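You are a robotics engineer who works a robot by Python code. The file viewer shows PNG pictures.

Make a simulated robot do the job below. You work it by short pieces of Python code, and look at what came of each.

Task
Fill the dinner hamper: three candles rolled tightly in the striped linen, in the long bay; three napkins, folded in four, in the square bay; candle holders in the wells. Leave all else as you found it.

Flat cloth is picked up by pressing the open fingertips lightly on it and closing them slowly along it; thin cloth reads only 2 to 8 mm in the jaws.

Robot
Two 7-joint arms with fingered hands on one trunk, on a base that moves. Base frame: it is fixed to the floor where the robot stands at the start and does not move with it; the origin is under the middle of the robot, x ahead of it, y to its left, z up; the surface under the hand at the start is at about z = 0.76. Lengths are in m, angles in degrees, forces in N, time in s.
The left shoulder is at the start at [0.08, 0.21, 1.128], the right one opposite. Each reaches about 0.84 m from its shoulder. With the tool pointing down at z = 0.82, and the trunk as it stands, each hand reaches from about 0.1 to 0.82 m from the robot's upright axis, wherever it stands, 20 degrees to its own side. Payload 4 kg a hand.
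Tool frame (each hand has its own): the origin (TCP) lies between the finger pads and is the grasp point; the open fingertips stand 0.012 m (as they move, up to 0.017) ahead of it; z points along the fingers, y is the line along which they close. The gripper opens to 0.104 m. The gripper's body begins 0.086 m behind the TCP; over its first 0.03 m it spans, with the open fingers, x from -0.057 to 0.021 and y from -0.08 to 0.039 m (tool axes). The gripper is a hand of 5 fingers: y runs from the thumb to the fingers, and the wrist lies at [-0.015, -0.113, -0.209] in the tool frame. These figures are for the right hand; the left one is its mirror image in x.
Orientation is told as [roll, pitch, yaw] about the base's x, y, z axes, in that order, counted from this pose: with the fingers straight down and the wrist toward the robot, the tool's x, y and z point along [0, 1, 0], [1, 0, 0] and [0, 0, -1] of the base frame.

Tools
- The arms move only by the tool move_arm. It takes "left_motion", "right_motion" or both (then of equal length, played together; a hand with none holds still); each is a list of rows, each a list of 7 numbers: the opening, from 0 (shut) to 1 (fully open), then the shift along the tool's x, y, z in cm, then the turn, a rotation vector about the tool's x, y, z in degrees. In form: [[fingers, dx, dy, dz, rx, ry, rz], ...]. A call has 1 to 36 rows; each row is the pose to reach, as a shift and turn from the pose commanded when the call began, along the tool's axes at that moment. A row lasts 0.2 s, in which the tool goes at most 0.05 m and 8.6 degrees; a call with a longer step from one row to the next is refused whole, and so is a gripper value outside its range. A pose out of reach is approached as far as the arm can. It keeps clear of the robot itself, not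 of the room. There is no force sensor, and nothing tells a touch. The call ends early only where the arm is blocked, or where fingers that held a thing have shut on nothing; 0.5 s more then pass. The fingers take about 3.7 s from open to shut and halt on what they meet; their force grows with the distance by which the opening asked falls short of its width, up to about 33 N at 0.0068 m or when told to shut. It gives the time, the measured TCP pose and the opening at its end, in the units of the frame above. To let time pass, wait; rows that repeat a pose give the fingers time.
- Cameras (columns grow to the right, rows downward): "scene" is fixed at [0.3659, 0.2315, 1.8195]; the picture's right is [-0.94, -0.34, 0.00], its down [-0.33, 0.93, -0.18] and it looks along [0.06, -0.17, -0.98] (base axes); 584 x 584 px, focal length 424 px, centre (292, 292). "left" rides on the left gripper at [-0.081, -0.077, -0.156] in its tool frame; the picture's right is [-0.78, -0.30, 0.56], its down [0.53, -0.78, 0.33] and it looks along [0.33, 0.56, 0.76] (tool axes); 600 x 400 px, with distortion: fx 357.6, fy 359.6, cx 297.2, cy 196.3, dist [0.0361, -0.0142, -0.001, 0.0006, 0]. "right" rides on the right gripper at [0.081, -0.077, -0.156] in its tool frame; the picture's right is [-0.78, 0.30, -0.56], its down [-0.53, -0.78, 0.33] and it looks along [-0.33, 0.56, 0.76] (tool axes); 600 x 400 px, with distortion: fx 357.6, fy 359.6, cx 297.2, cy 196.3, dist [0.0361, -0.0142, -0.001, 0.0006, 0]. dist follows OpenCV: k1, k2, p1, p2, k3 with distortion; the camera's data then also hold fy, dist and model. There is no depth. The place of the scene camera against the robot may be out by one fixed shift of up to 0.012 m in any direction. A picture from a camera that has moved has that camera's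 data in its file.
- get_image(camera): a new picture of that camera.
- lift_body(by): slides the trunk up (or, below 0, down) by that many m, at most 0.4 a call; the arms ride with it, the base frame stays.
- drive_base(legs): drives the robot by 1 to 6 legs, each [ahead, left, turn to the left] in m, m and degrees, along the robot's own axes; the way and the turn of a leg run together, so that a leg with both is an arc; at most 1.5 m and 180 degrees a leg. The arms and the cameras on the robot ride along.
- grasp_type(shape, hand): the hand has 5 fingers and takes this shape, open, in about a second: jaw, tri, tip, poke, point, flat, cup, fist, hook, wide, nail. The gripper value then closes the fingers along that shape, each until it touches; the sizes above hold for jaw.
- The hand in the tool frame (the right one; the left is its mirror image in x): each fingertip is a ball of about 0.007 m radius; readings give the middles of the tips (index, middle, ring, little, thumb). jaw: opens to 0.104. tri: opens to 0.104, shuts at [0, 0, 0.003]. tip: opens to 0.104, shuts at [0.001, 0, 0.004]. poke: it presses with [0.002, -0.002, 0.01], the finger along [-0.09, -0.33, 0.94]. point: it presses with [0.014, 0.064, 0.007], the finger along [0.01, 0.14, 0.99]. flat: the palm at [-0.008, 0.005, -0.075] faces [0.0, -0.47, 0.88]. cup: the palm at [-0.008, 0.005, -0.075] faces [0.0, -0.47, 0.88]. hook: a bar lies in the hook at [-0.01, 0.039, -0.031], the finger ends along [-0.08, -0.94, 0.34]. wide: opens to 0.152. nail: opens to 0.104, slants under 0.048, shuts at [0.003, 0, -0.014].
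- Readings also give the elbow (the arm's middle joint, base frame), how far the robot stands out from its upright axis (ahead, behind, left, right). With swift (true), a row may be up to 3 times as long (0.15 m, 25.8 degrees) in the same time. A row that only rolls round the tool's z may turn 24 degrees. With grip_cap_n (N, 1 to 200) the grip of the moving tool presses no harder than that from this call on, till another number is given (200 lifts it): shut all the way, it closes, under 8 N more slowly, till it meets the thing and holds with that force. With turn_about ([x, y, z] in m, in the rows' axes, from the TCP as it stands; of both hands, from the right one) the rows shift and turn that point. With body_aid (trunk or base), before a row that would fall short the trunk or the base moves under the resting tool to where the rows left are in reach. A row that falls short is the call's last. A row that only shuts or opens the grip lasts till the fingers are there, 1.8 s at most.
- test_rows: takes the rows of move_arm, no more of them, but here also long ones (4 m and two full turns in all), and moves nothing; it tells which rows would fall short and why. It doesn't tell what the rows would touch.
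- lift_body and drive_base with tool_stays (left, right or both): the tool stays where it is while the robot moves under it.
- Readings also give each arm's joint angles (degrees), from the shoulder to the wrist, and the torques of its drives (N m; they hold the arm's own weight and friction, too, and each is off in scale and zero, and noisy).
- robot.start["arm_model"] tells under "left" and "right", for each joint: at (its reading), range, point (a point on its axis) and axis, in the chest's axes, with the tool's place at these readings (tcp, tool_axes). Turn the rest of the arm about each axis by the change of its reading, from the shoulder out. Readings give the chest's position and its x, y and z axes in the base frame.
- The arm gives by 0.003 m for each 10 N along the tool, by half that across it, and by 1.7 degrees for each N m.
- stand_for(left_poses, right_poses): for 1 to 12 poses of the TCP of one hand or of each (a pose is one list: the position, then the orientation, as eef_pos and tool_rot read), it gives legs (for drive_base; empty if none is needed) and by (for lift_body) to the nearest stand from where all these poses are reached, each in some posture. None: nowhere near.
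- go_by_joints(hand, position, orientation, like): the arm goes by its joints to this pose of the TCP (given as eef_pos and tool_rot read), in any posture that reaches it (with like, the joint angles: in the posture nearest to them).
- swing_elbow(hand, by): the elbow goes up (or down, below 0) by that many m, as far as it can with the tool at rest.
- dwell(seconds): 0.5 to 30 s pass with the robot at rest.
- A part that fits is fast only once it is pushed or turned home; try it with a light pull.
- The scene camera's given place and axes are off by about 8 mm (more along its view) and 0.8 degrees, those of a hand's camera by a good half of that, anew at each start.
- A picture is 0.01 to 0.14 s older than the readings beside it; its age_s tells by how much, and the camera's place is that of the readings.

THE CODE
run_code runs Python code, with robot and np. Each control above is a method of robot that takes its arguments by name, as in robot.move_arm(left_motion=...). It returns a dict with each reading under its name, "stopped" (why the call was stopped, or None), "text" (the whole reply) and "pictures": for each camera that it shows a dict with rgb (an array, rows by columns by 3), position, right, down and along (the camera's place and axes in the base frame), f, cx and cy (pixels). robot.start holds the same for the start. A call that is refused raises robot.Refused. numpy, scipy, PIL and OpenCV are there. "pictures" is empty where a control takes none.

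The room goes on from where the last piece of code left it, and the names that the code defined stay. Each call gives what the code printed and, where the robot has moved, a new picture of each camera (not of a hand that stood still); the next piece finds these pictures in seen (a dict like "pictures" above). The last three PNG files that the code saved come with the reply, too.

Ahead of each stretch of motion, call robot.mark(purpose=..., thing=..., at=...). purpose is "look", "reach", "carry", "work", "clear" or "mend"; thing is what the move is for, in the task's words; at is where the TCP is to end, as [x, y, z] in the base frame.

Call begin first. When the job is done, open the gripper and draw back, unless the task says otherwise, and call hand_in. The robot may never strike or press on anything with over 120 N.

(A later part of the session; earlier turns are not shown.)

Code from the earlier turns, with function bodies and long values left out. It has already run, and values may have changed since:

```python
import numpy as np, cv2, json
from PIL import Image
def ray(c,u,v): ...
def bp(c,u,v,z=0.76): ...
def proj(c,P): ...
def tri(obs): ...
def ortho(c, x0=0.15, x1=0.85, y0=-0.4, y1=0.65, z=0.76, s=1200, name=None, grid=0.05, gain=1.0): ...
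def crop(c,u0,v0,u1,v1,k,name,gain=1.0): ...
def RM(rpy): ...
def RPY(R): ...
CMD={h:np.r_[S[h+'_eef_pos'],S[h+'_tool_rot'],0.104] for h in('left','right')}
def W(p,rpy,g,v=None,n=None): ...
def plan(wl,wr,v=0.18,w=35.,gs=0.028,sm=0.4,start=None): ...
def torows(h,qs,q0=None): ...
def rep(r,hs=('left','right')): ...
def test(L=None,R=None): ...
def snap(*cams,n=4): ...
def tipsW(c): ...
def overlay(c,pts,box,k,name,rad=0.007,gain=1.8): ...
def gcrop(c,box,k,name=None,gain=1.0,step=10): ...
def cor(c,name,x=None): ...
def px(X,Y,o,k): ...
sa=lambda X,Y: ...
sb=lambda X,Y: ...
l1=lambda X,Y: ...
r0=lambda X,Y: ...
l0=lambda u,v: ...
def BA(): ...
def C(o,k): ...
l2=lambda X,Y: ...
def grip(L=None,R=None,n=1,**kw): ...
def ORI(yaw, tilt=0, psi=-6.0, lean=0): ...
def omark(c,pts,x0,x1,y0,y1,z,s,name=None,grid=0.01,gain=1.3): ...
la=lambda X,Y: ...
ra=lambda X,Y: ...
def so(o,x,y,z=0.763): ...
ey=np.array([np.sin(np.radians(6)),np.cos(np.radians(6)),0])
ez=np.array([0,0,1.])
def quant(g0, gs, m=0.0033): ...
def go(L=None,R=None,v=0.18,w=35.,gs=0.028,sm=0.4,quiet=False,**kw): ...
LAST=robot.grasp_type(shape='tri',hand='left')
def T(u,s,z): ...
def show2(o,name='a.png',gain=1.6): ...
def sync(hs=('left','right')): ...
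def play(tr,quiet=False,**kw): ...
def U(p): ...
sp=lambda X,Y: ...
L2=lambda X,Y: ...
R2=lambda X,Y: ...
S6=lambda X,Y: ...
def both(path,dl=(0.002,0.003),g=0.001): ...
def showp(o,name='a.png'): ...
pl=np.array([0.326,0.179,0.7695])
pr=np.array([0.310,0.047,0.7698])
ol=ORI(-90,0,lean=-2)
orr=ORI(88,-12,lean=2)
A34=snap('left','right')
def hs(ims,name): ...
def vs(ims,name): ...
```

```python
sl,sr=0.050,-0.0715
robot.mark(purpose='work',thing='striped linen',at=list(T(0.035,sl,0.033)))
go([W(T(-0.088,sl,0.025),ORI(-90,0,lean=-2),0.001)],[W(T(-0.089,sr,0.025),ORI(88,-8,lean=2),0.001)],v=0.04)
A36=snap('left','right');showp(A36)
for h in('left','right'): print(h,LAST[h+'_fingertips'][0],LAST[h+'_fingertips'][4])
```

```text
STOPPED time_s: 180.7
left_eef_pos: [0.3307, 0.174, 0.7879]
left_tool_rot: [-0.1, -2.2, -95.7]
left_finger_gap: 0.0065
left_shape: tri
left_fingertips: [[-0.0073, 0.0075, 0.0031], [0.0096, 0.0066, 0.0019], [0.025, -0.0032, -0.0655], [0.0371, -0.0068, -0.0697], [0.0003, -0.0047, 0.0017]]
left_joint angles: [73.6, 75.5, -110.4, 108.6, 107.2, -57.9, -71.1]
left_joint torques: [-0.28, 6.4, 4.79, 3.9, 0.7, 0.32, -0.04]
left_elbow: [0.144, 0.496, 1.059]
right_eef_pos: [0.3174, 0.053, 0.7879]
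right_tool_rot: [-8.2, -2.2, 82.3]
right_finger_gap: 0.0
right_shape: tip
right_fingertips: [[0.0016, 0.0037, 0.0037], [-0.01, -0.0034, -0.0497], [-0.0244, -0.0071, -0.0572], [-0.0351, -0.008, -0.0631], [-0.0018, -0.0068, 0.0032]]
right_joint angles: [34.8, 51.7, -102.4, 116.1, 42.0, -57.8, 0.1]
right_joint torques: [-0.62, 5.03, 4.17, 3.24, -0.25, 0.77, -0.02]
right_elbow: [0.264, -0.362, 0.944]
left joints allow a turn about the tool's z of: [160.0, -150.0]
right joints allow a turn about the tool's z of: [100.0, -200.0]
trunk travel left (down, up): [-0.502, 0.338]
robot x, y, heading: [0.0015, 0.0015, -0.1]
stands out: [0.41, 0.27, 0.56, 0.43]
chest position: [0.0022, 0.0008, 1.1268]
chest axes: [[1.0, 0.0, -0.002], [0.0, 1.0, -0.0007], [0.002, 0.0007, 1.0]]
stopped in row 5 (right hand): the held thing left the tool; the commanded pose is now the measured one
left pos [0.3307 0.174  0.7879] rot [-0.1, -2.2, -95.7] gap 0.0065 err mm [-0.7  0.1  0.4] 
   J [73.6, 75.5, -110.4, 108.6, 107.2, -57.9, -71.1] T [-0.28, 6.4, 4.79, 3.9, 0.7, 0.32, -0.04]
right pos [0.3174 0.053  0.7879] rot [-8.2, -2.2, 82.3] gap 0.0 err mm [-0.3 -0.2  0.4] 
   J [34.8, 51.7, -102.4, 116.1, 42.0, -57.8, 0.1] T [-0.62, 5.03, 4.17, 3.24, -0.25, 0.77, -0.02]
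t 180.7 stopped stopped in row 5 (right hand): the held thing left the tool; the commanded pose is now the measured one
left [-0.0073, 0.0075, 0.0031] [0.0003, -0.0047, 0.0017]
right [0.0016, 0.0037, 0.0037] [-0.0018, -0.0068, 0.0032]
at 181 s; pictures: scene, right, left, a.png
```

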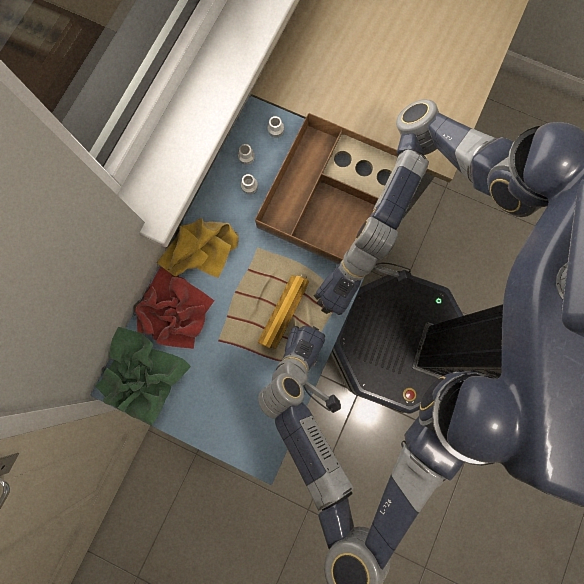

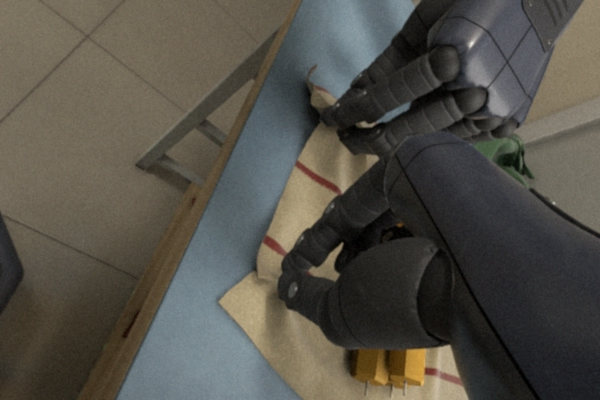

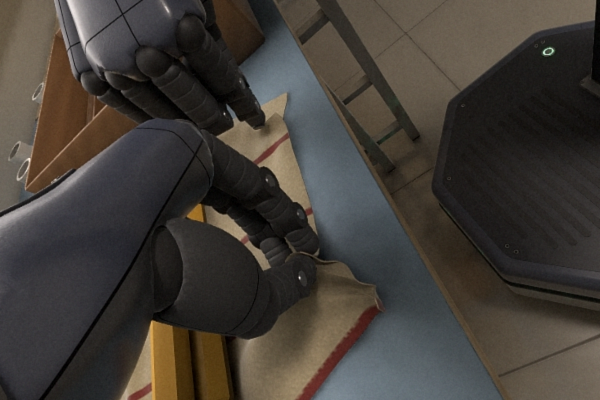

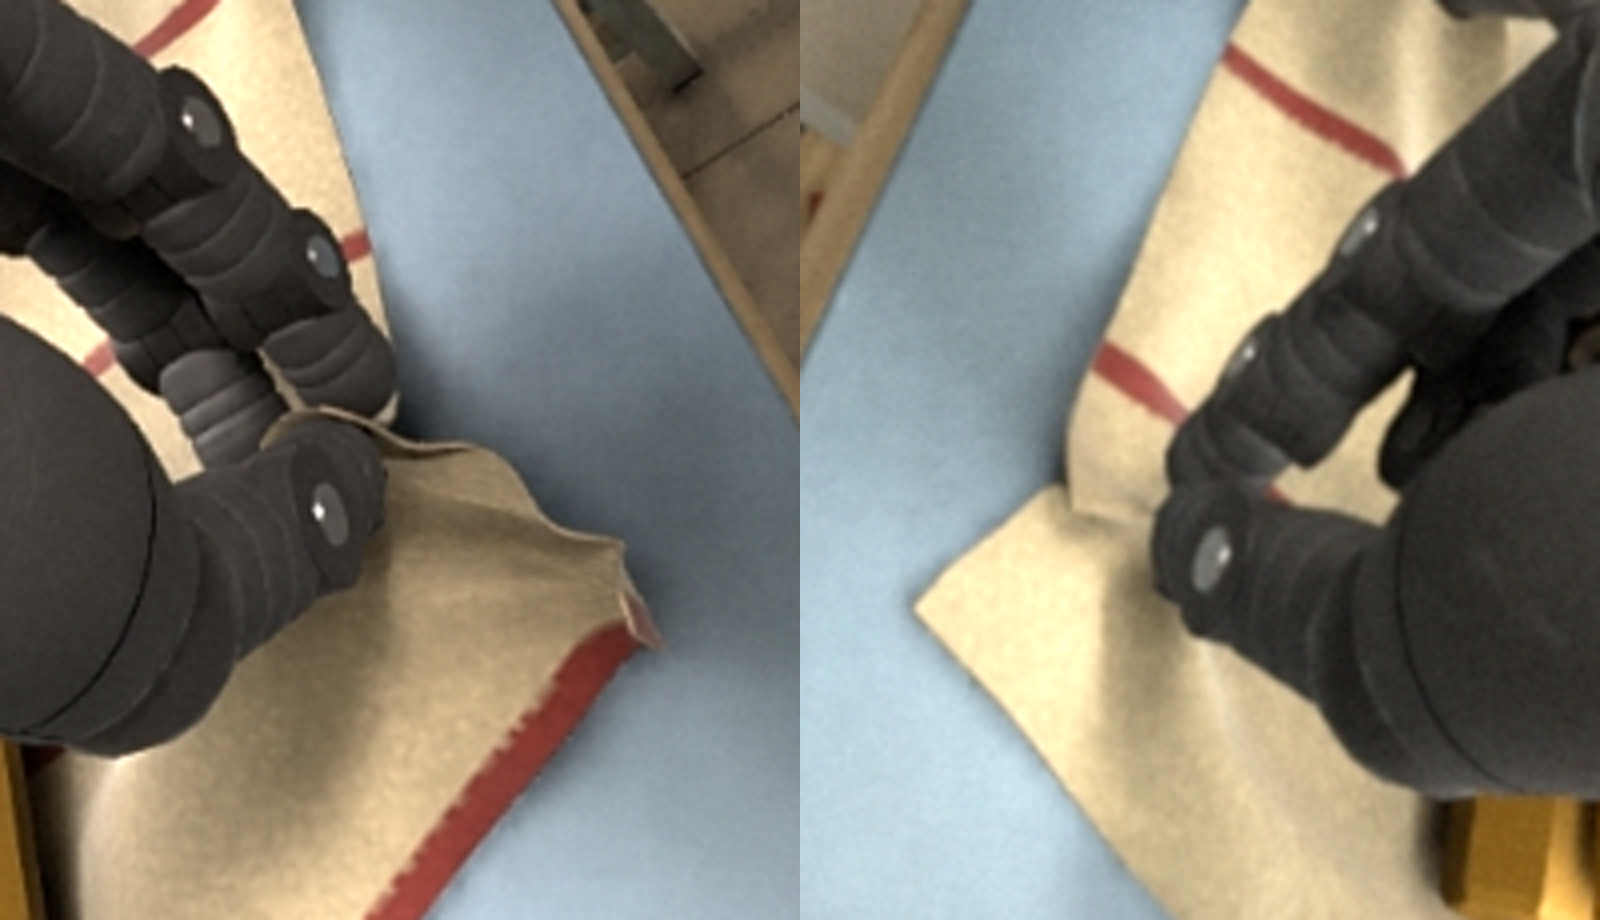

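```python
go([W(T(u,sl,z),ORI(-90,t,lean=-2),0.001) for u,z,t in((-0.075,0.041,4),(-0.048,0.066,14),(-0.016,0.075,22))],
   [W(T(u,s,z),ORI(88,t,lean=2),0.001) for u,s,z,t in((-0.105,-0.072,0.035,-10),(-0.122,-0.07,0.03,-14),(-0.128,-0.065,0.018,-16))],v=0.06,w=25)
A37=snap('left','right','scene');show2(A37)
ortho(C(A37,'scene'),0.27,0.60,-0.06,0.28,z=0.775,s=3000,grid=0.02,gain=1.3,name='b.png');
```

```text
left pos [0.4031 0.166  0.8377] rot [-21.8, -1.7, -95.3] gap 0.0065 err mm [ 0.1 -0.4  0.2] 
   J [48.6, 80.2, -99.3, 78.3, 126.2, -81.7, -64.8] T [-0.44, 9.28, 5.29, 2.62, 0.91, -0.12, -0.15]
right pos [0.279  0.0637 0.7803] rot [-15.7, -2.6, 82.5] gap 0.0 err mm [-0.6 -0.  -0.2] 
   J [33.9, 44.4, -111.6, 122.1, 19.3, -62.8, 9.3] T [-0.58, 4.2, 3.64, 3.9, -0.34, 0.71, -0.07]
t 183.2 stopped None
at 183 s; pictures: scene, right, left, a.png, b.png
```

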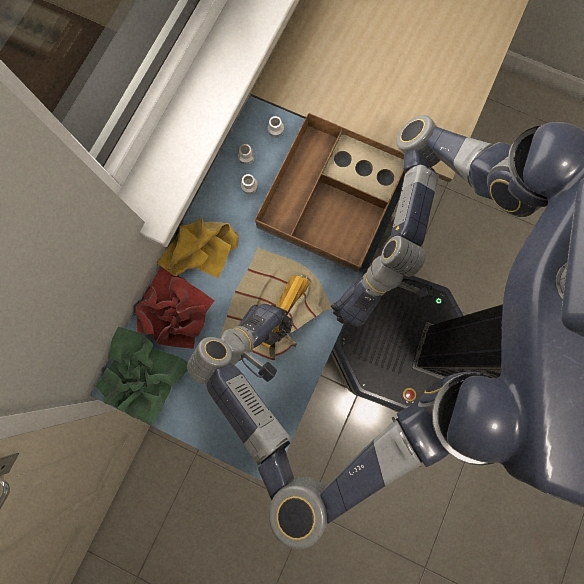

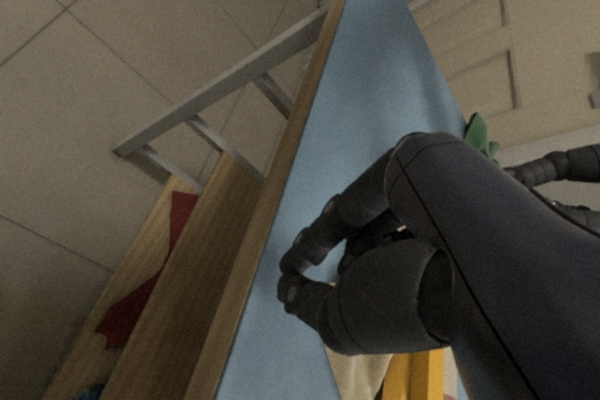

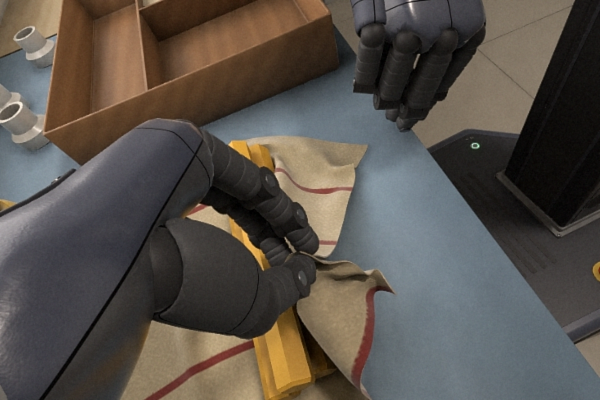

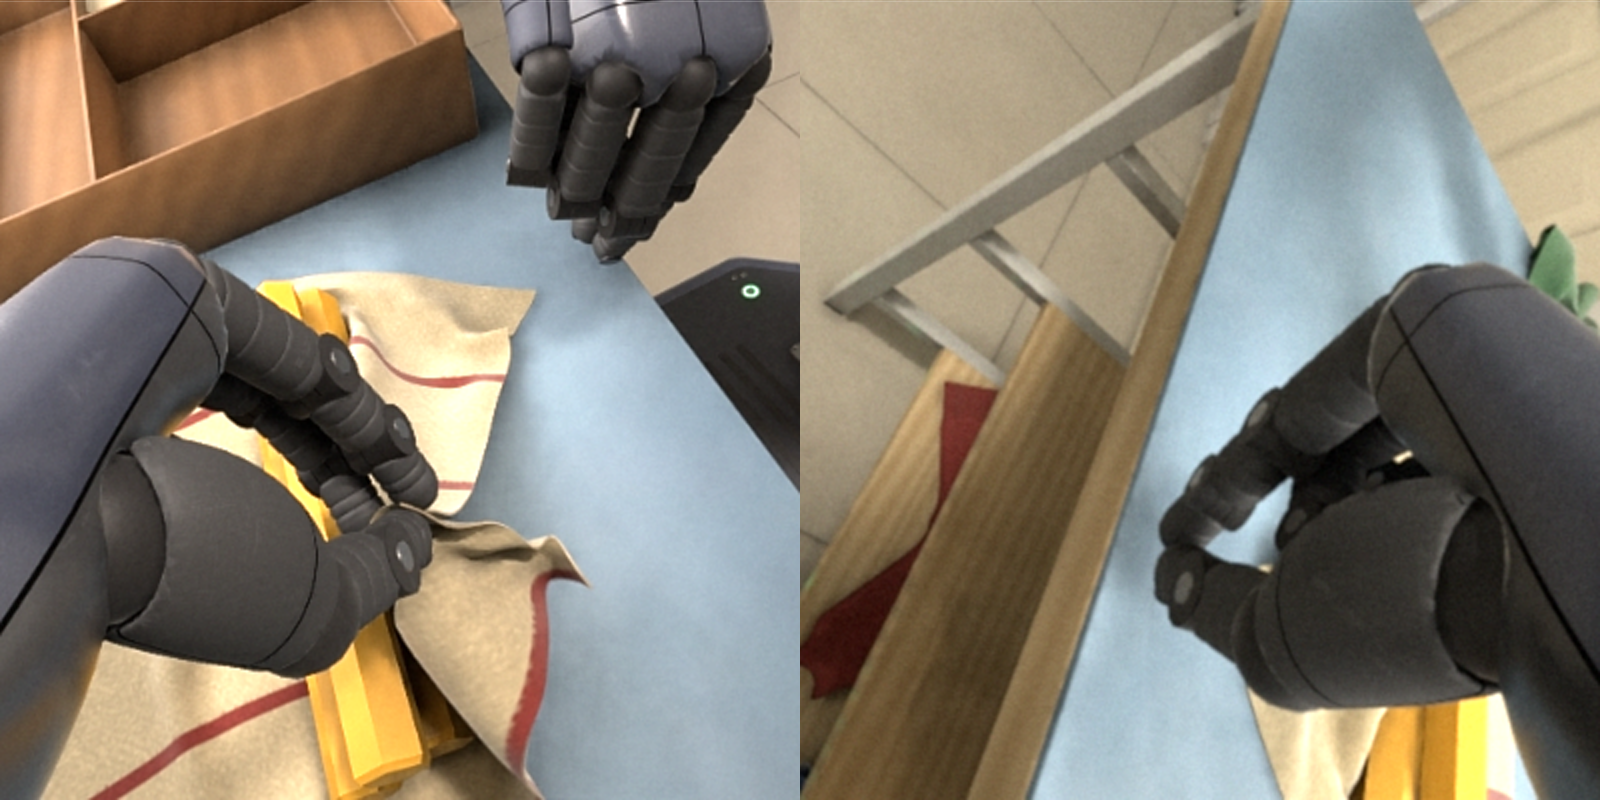

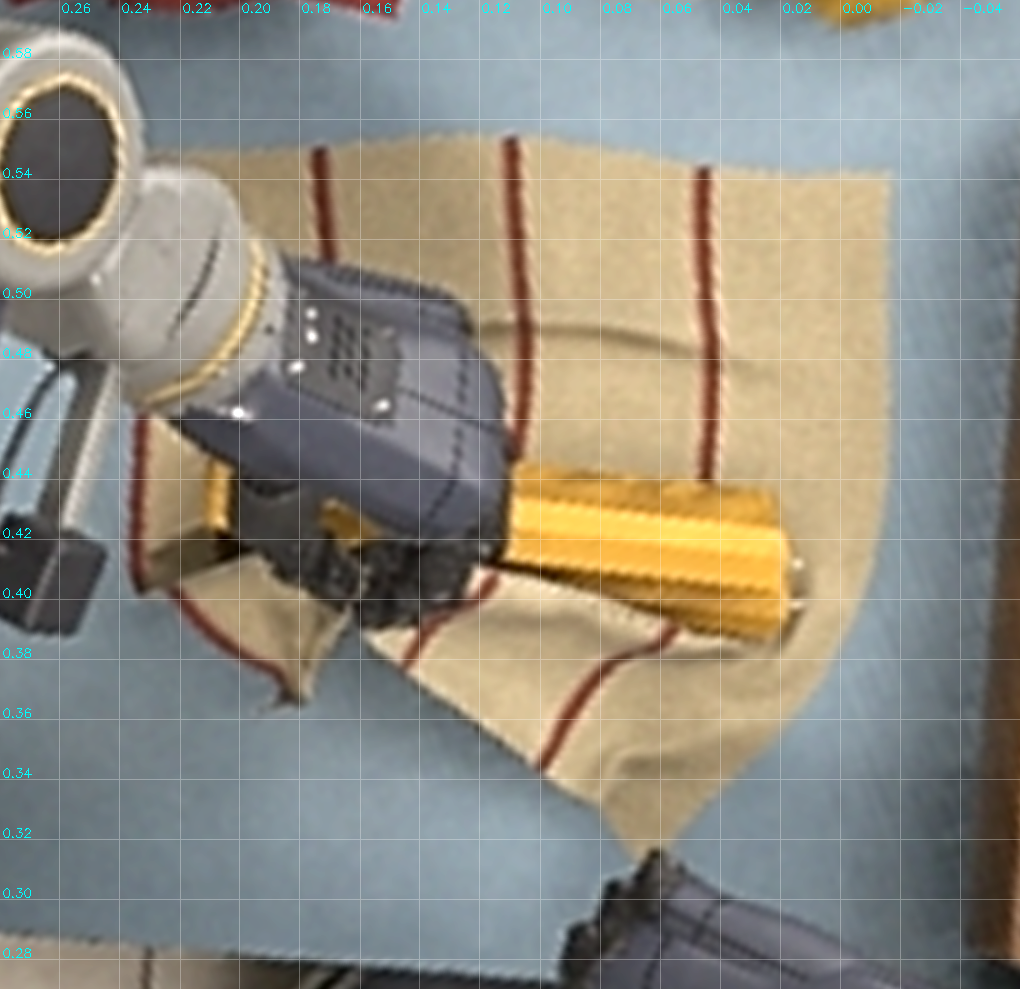

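```python
cl,cr,cs=C(A37,'left'),C(A37,'right'),C(A37,'scene')
L2=lambda X,Y:(cl,)+px(X,Y,(100,0),2)
def SO(X,Y,x1,y1,s,z,c=None): 
    c=c or cs; return (c,)+tuple(proj(c,[x1-Y/s,y1-X/s,z]))
for n,l,s in(('corner',(536,290),(645,868)),('pleat',(511,336),(603,808)),('s4',(504,377),(541,770)),('s3',(472,486),(406,666)),('cornL',(590,586),(262,712))):
    p,e=tri([L2(*l),SO(*s,0.60,0.28,3000,0.775)]);print(n,p,U(p),np.round(e,4))
gcrop(cl,(220,110,400,300),5,'a.png',1.5,500);
```

```text
corner [0.3099 0.0632 0.7635] [-0.0978 -0.0623  0.001 ] [0.0002 0.0002]
pleat [0.3299 0.0771 0.7609] [-0.0794 -0.0465 -0.0016] [0.0003 0.0003]
s4 [0.3433 0.0988 0.7686] [-0.0684 -0.0234  0.0061] [0.0001 0.0001]
s3 [0.3776 0.1462 0.7924] [-0.0392  0.0272  0.0299] [0.0003 0.0003]
cornL [0.3626 0.1937 0.7997] [-0.059   0.0729  0.0372] [0.0002 0.0002]
at 183 s; pictures: a.png
```

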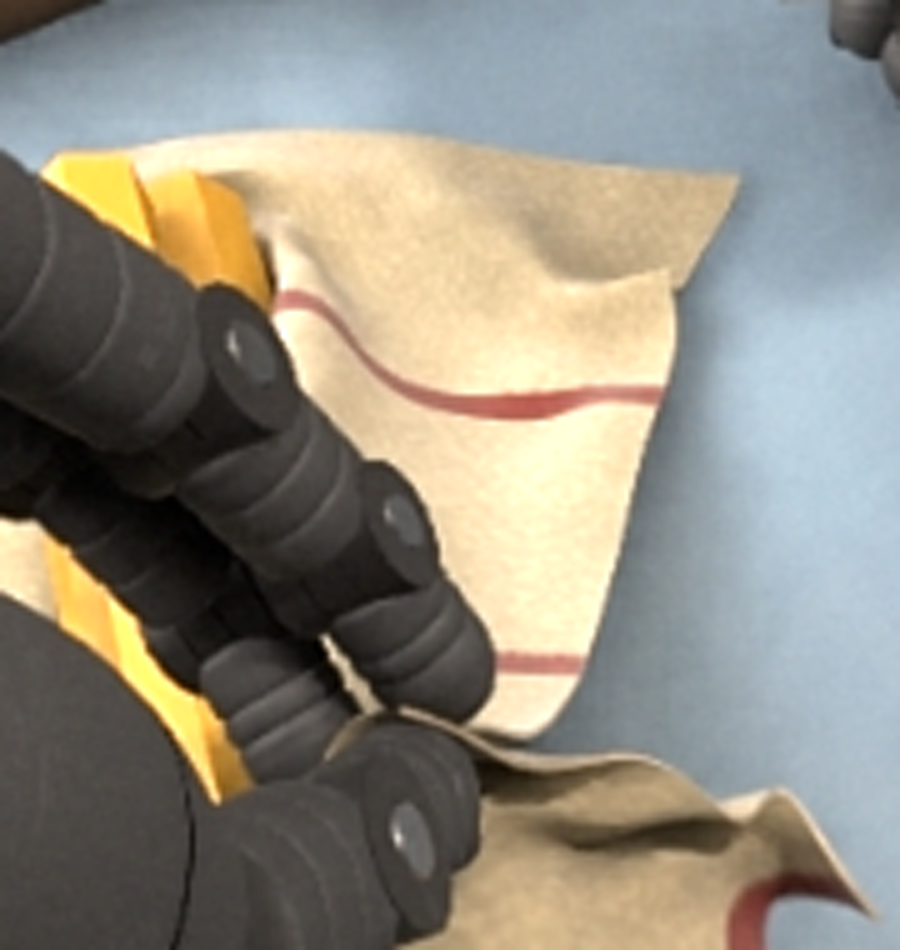

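```python
robot.mark(purpose='mend',thing='striped linen',at=[0.357,0.095,0.769])
pr=np.array([0.352,0.088,0.7703]);orr=ORI(60,0,lean=0);CMD['right'][6]=0.001
ol=ORI(-90,15,lean=-24)
go([W(T(-0.02,sl,0.073),ORI(-90,19,lean=-12),0.001),W(T(-0.024,sl,0.071),ol,0.001),W(T(-0.024,sl,0.071),ol,0.001)],
   [W([0.305,0.068,0.80],ORI(75,-8),0.018),W(pr+0.028*ez,orr,0.033),W(pr,orr,0.033,v=0.04)],v=0.08,sm=0.2,grip_cap_n=None) if False else None
go(L=[W(T(-0.024,sl,0.071),ol,0.001)],quiet=True)
go(R=[W([0.305,0.068,0.80],ORI(75,-8),0.018),W(pr+0.028*ez,orr,0.033),W(pr,orr,0.033,v=0.04)],v=0.08,sm=0.2,grip_cap_n=200)
A38=snap('left','right');show2(A38)
```

```text
right pos [0.3522 0.0883 0.7724] rot [0.0, -0.3, 54.1] gap 0.0346 err mm [0.2 0.3 2.1] 
   J [21.4, 38.5, -87.7, 106.9, 25.0, -70.2, 24.2] T [-0.46, 4.38, 2.48, 2.86, -0.11, 0.01, -0.09]
t 187.7 stopped None
at 188 s; pictures: scene, right, left, a.png
```

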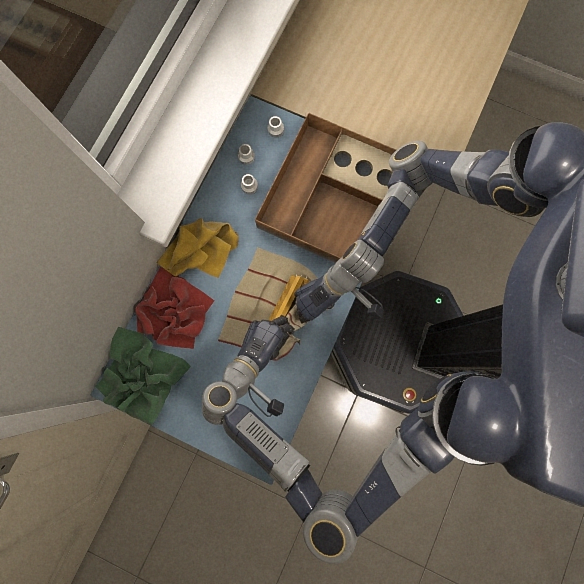

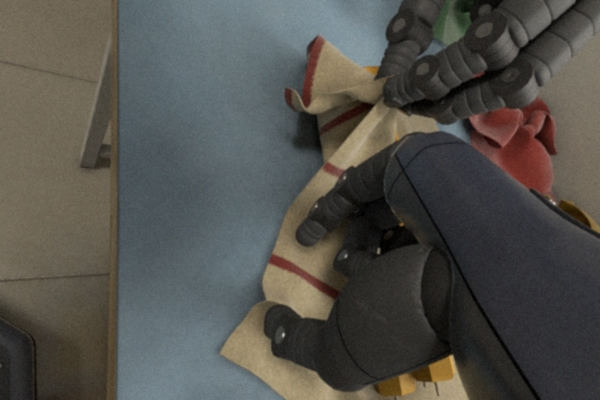

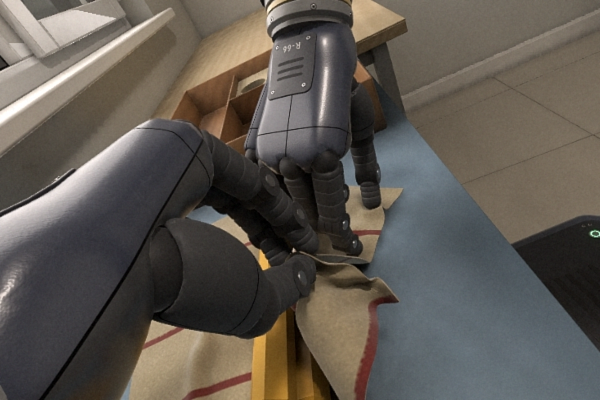

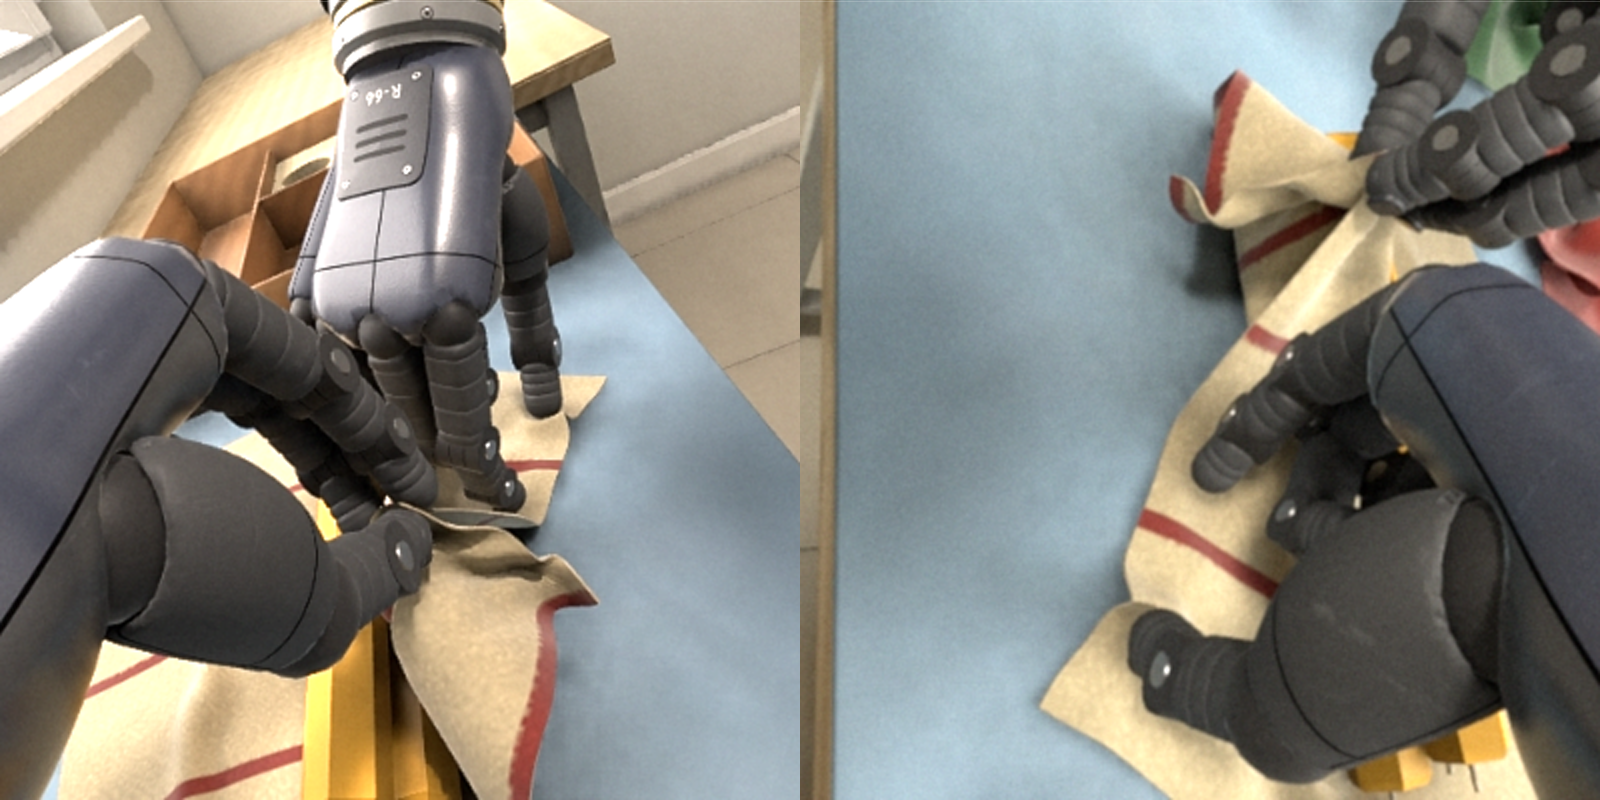

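```python
ty=RM(orr)[:,1]
go(R=[W(pr+0.011*ty-0.002*ez,orr,0.001,n=8)],sm=0.0001,grip_cap_n=10)
print(LAST['right_fingertips'][0],LAST['right_fingertips'][4],U(CMD['right'][:3]))
A39=snap('left','right');hs([gcrop(A39['left'],(300,170,420,290),6,None,1.8,500),gcrop(A39['right'],(220,200,360,340),6,None,2.0,500)],'a.png')
```

```text
right pos [0.3583 0.0965 0.7705] rot [0.0, 0.0, 54.1] gap 0.0086 err mm [-0.2 -0.4  2.2] 
   J [18.3, 39.4, -85.7, 104.4, 25.8, -69.8, 24.4] T [-0.66, 5.34, 2.58, 2.03, -0.3, 0.3, -0.09]
t 189.9 stopped None
[0.0016, 0.0037, 0.0025] [0.0004, -0.0061, 0.001] [-0.053  -0.0238  0.0058]
at 190 s; pictures: scene, right, a.png
```

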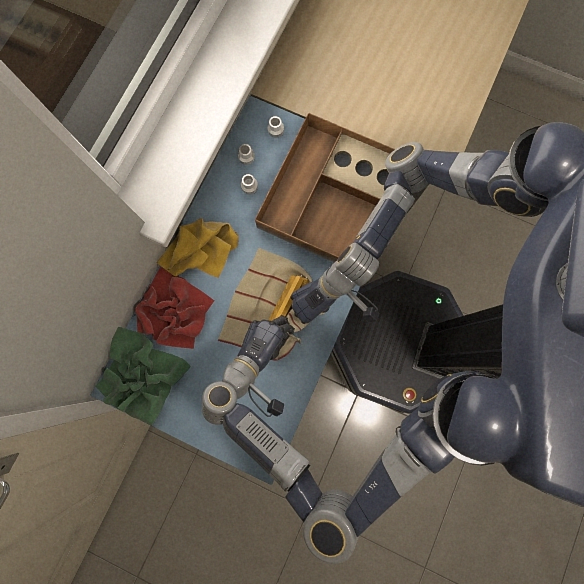

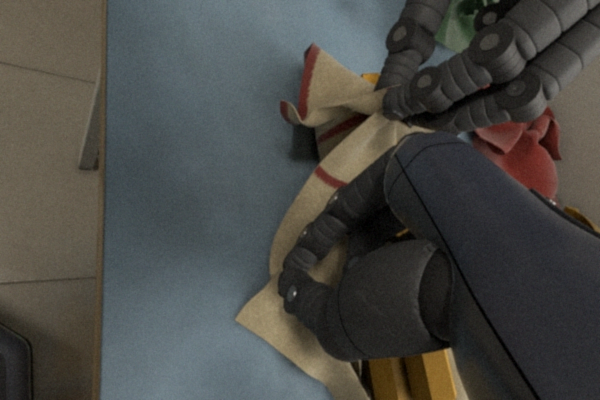

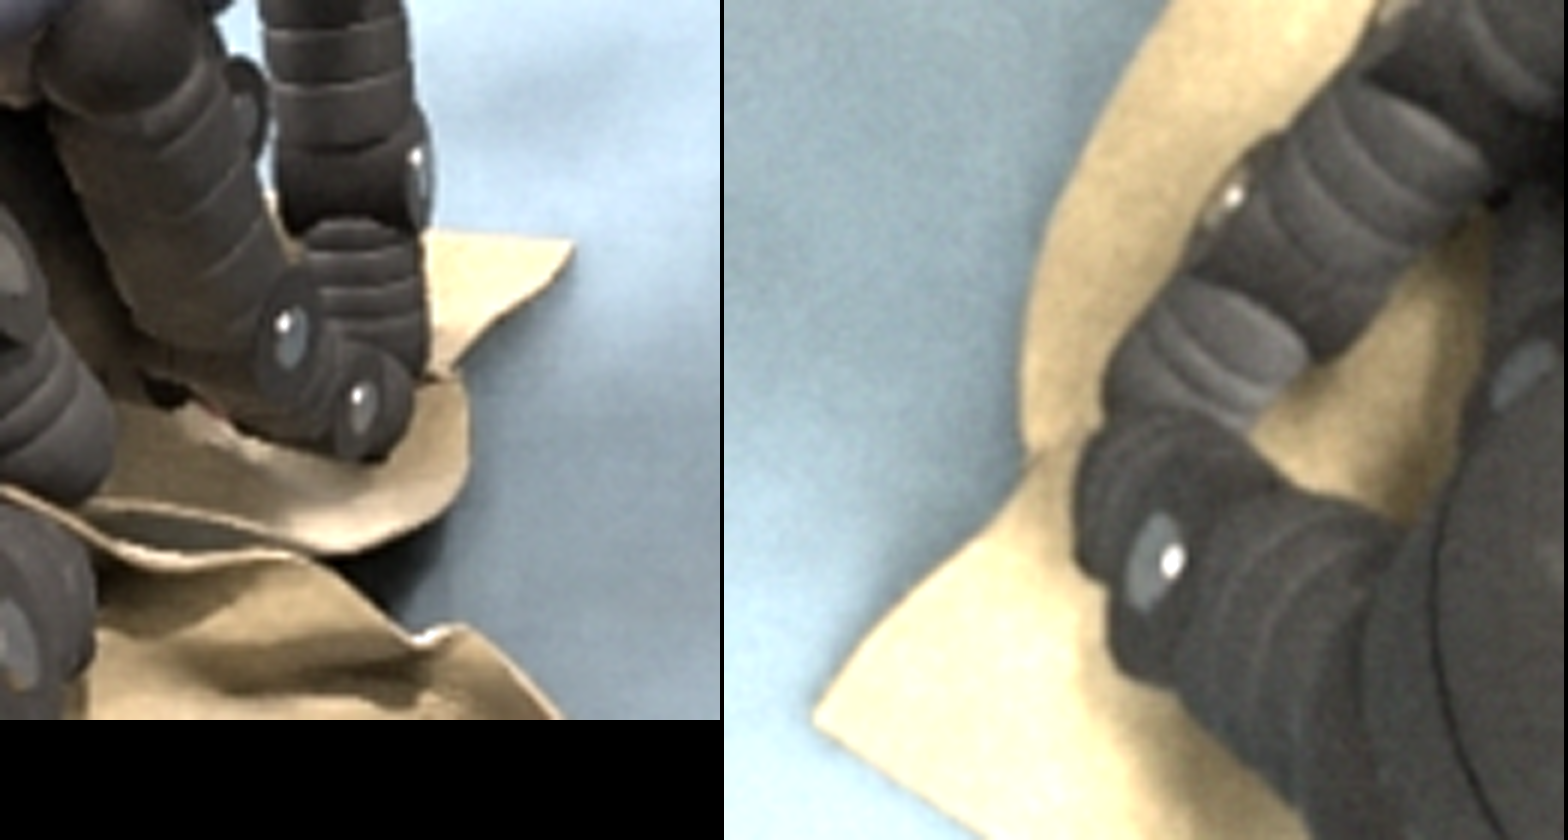

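```python
go(R=[W(CMD['right'][:3]+0.018*ez-0.006*ty,orr,0.001)],v=0.04)
A40=snap('left','right');hs([gcrop(A40['left'],(300,150,420,290),6,None,1.8,500),gcrop(A40['right'],(200,200,360,380),5,None,2.0,500)],'a.png')
```

```text
STOPPED time_s: 191.5
left_eef_pos: [0.3952, 0.1672, 0.8337]
left_tool_rot: [-16.5, -23.0, -89.4]
left_finger_gap: 0.0065
left_shape: tri
left_fingertips: [[-0.0073, 0.0075, 0.0031], [0.009, 0.0057, 0.0021], [0.025, -0.0032, -0.0655], [0.0371, -0.0068, -0.0697], [0.0003, -0.0047, 0.0017]]
left_joint angles: [62.3, 67.7, -96.0, 79.1, 131.8, -80.7, -78.9]
left_joint torques: [-0.58, 8.48, 5.3, 3.95, 1.09, -0.1, -0.09]
left_elbow: [0.192, 0.466, 1.015]
right_eef_pos: [0.3545, 0.0927, 0.7865]
right_tool_rot: [0.0, 0.1, 54.1]
right_finger_gap: 0.0
right_shape: tip
right_fingertips: [[0.0025, 0.0052, 0.0038], [-0.0091, -0.0031, -0.0478], [-0.0248, -0.0069, -0.0559], [-0.036, -0.0079, -0.0636], [0.0004, -0.0064, 0.0027]]
right_joint angles: [18.2, 40.4, -84.4, 107.2, 26.8, -72.9, 24.9]
right_joint torques: [-0.61, 5.55, 4.11, 3.55, -0.34, 0.66, -0.06]
right_elbow: [0.257, -0.289, 0.897]
right joints allow a turn about the tool's z of: [70.0, -160.0]
trunk travel left (down, up): [-0.502, 0.338]
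robot x, y, heading: [0.0015, 0.0015, -0.1]
stands out: [0.51, 0.27, 0.54, 0.35]
chest position: [0.0026, 0.0011, 1.1264]
chest axes: [[1.0, 0.0, -0.0023], [0.0, 1.0, -0.001], [0.0023, 0.001, 1.0]]
stopped in row 5 (right hand): the held thing left the tool; the commanded pose is now the measured one
right pos [0.3545 0.0927 0.7865] rot [0.0, 0.1, 54.1] gap 0.0 err mm [-0.4  0.7  0.2] 
   J [18.2, 40.4, -84.4, 107.2, 26.8, -72.9, 24.9] T [-0.61, 5.55, 4.11, 3.55, -0.34, 0.66, -0.06]
t 191.5 stopped stopped in row 5 (right hand): the held thing left the tool; the commanded pose is now the measured one
at 191 s; pictures: scene, right, a.png
```

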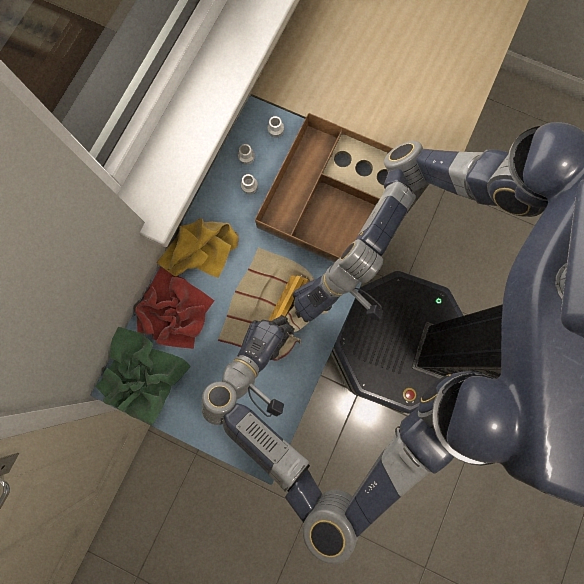

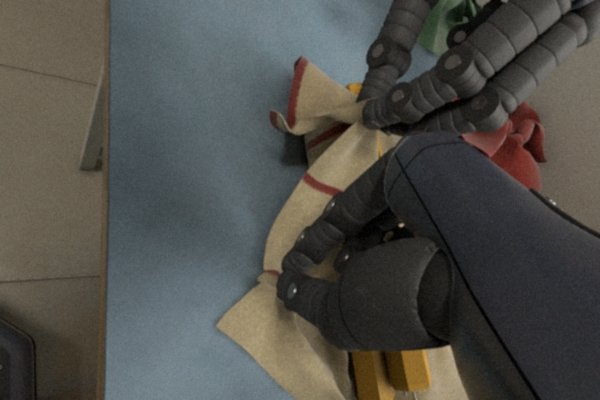

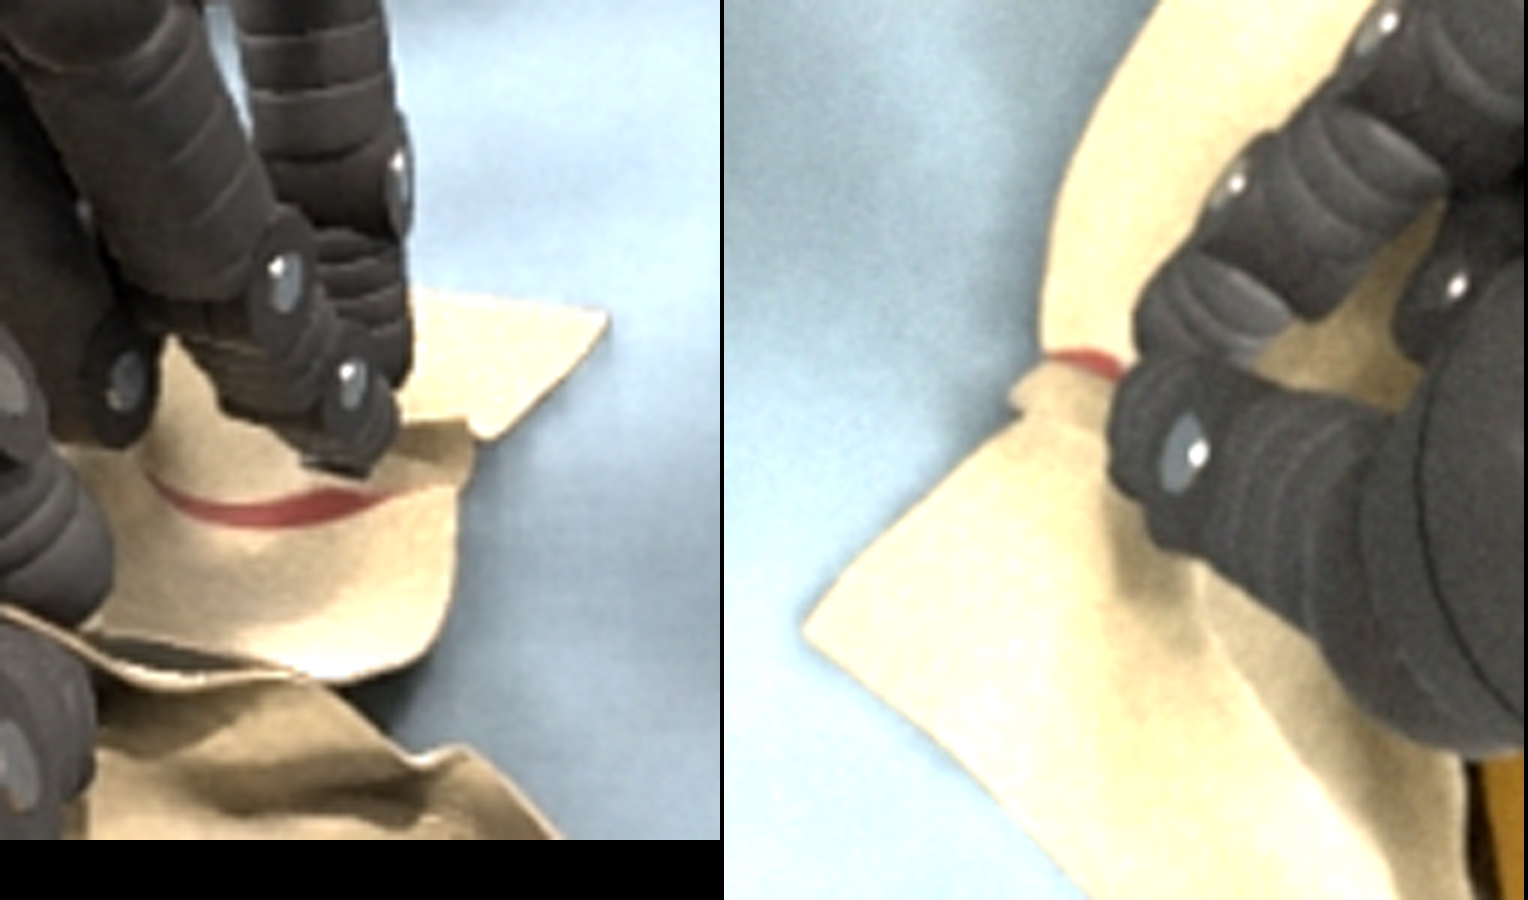

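```python
print(bp(C(A40,'right'),215.6,326.4,0.763))
ortho(C(A40,'right'),0.28,0.42,-0.02,0.16,z=0.764,s=6000,grid=0.01,gain=2.0,name='a.png');
```

```text
[0.316  0.0762 0.763 ]
at 191 s; pictures: a.png
```

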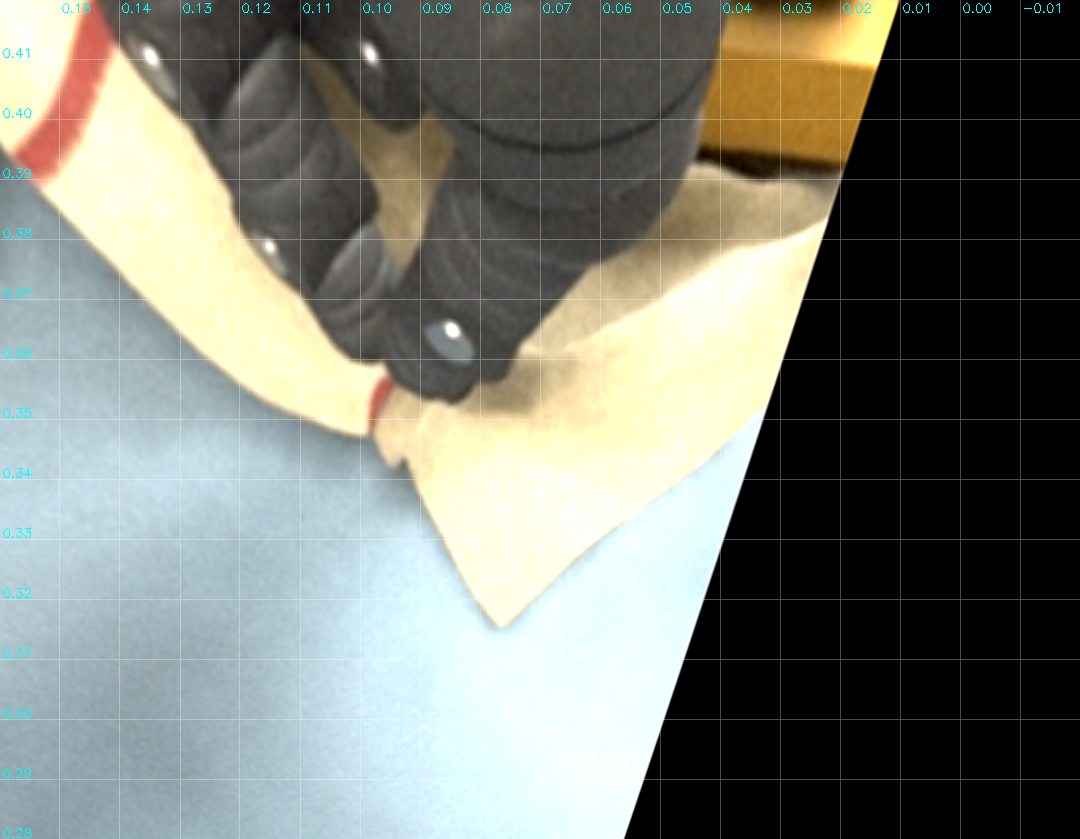

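```python
robot.mark(purpose='mend',thing='striped linen',at=[0.31,0.11,0.79])
CMD['right'][6]=0.001
orr=ORI(20,-38)
def tip2tcp(p,o,off): return np.array(p)-RM(o)@np.array(off)
TH=lambda g:np.array([0,-(g/2+0.007),0.003])
p1=tip2tcp([0.285,0.115,0.778],orr,TH(0.03))
Lw=[W(T(-0.026,sl,0.071),ORI(-90,14,lean=-25),0.001),W(T(-0.045,sl+0.002,0.065),ORI(-90,8,lean=-28),0.001),W(T(-0.068,sl+0.004,0.047),ORI(-90,0,lean=-30),0.001)]
Rw=[W([0.335,0.08,0.805],ORI(52,-8),0.012),W([0.31,0.09,0.805],ORI(35,-24),0.024),W(p1,orr,0.03)]
test(Lw,Rw)
go(Lw,Rw,v=0.08)
A41=snap('left','right','scene');show2(A41)
print(tipsW(A41['right']),tipsW(A41['left']),LAST['right_elbow'])
```

```text
every row is in reach
left fingertips at the last pose, as now bent (base frame): [[0.343, 0.169, 0.81], [0.36, 0.168, 0.811], [0.38, 0.209, 0.864], [0.393, 0.212, 0.867], [0.352, 0.179, 0.806]]
right fingertips at the last pose, as now bent (base frame): [[0.306, 0.124, 0.792], [0.27, 0.114, 0.831], [0.264, 0.099, 0.838], [0.261, 0.088, 0.845], [0.297, 0.119, 0.787]]
left pos [0.3512 0.1759 0.8095] rot [0.1, -29.8, -96.3] gap 0.0065 err mm [-0.5  0.1  0. ] 
   J [80.4, 58.9, -100.9, 89.8, 126.5, -78.1, -95.4] T [-0.44, 7.04, 4.77, 4.81, 1.14, -0.01, 0.04]
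right pos [0.2995 0.1207 0.7935] rot [-15.0, -35.3, 18.8] gap 0.0302 err mm [-0.7 -0.3  0.4] 
   J [-21.6, 20.2, -84.1, 94.8, -54.5, -102.6, 74.1] T [-0.08, 4.09, 1.68, 4.4, -1.18, 0.15, -0.07]
t 194.1 stopped None
[[0.3191 0.1263 0.8032]
 [0.2691 0.1143 0.831 ]
 [0.2642 0.0981 0.8387]
 [0.2604 0.0872 0.8451]
 [0.2832 0.114  0.778 ]] [[0.3431 0.1687 0.8105]
 [0.3595 0.169  0.8105]
 [0.3798 0.2083 0.8648]
 [0.3924 0.2122 0.8667]
 [0.3519 0.1791 0.8057]] [0.182, -0.191, 0.844]
at 194 s; pictures: scene, right, left, a.png
```

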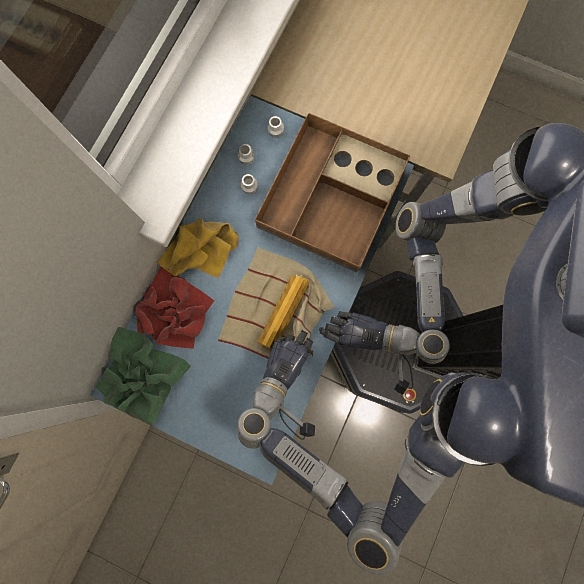

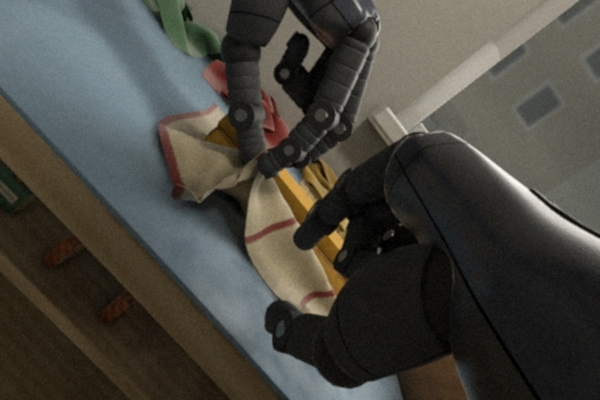

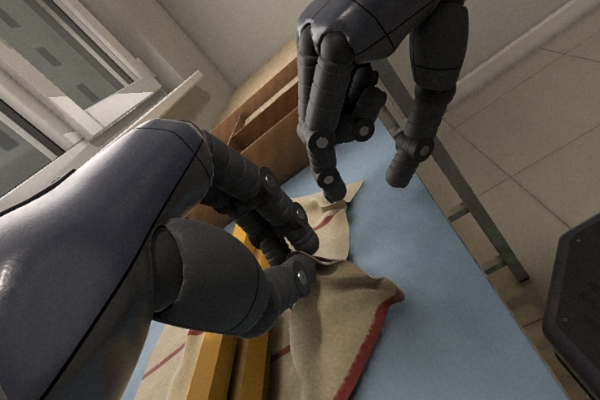

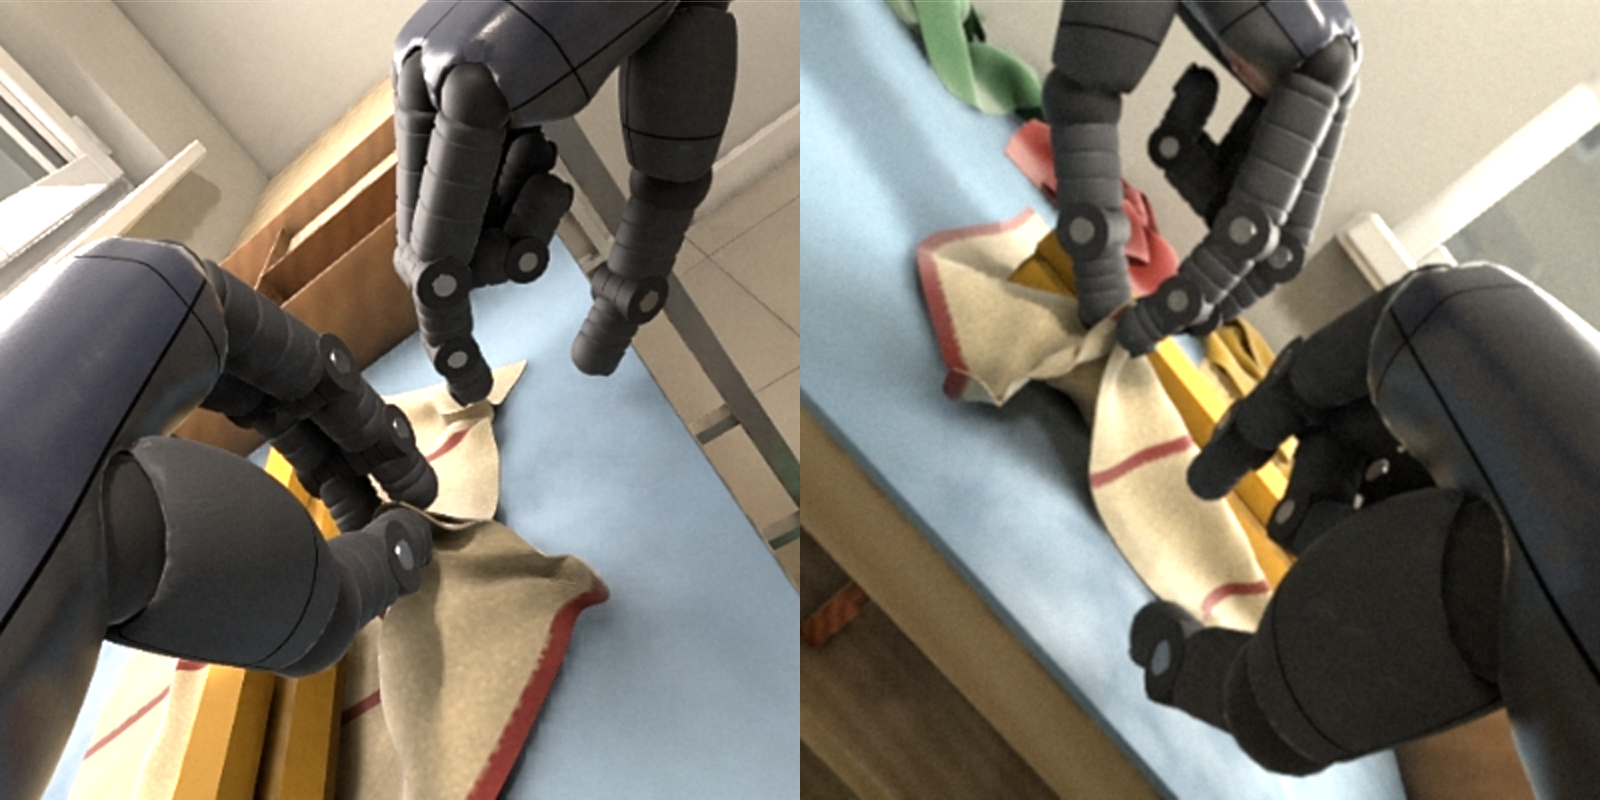

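```python
cl,cr,cs=C(A41,'left'),C(A41,'right'),C(A41,'scene')
hs([gcrop(cs,(280,280,340,360),10,None,1.5,10),gcrop(cr,(200,130,360,330),4,None,2.0,20)],'a.png')
```

```text
at 194 s; pictures: a.png
```

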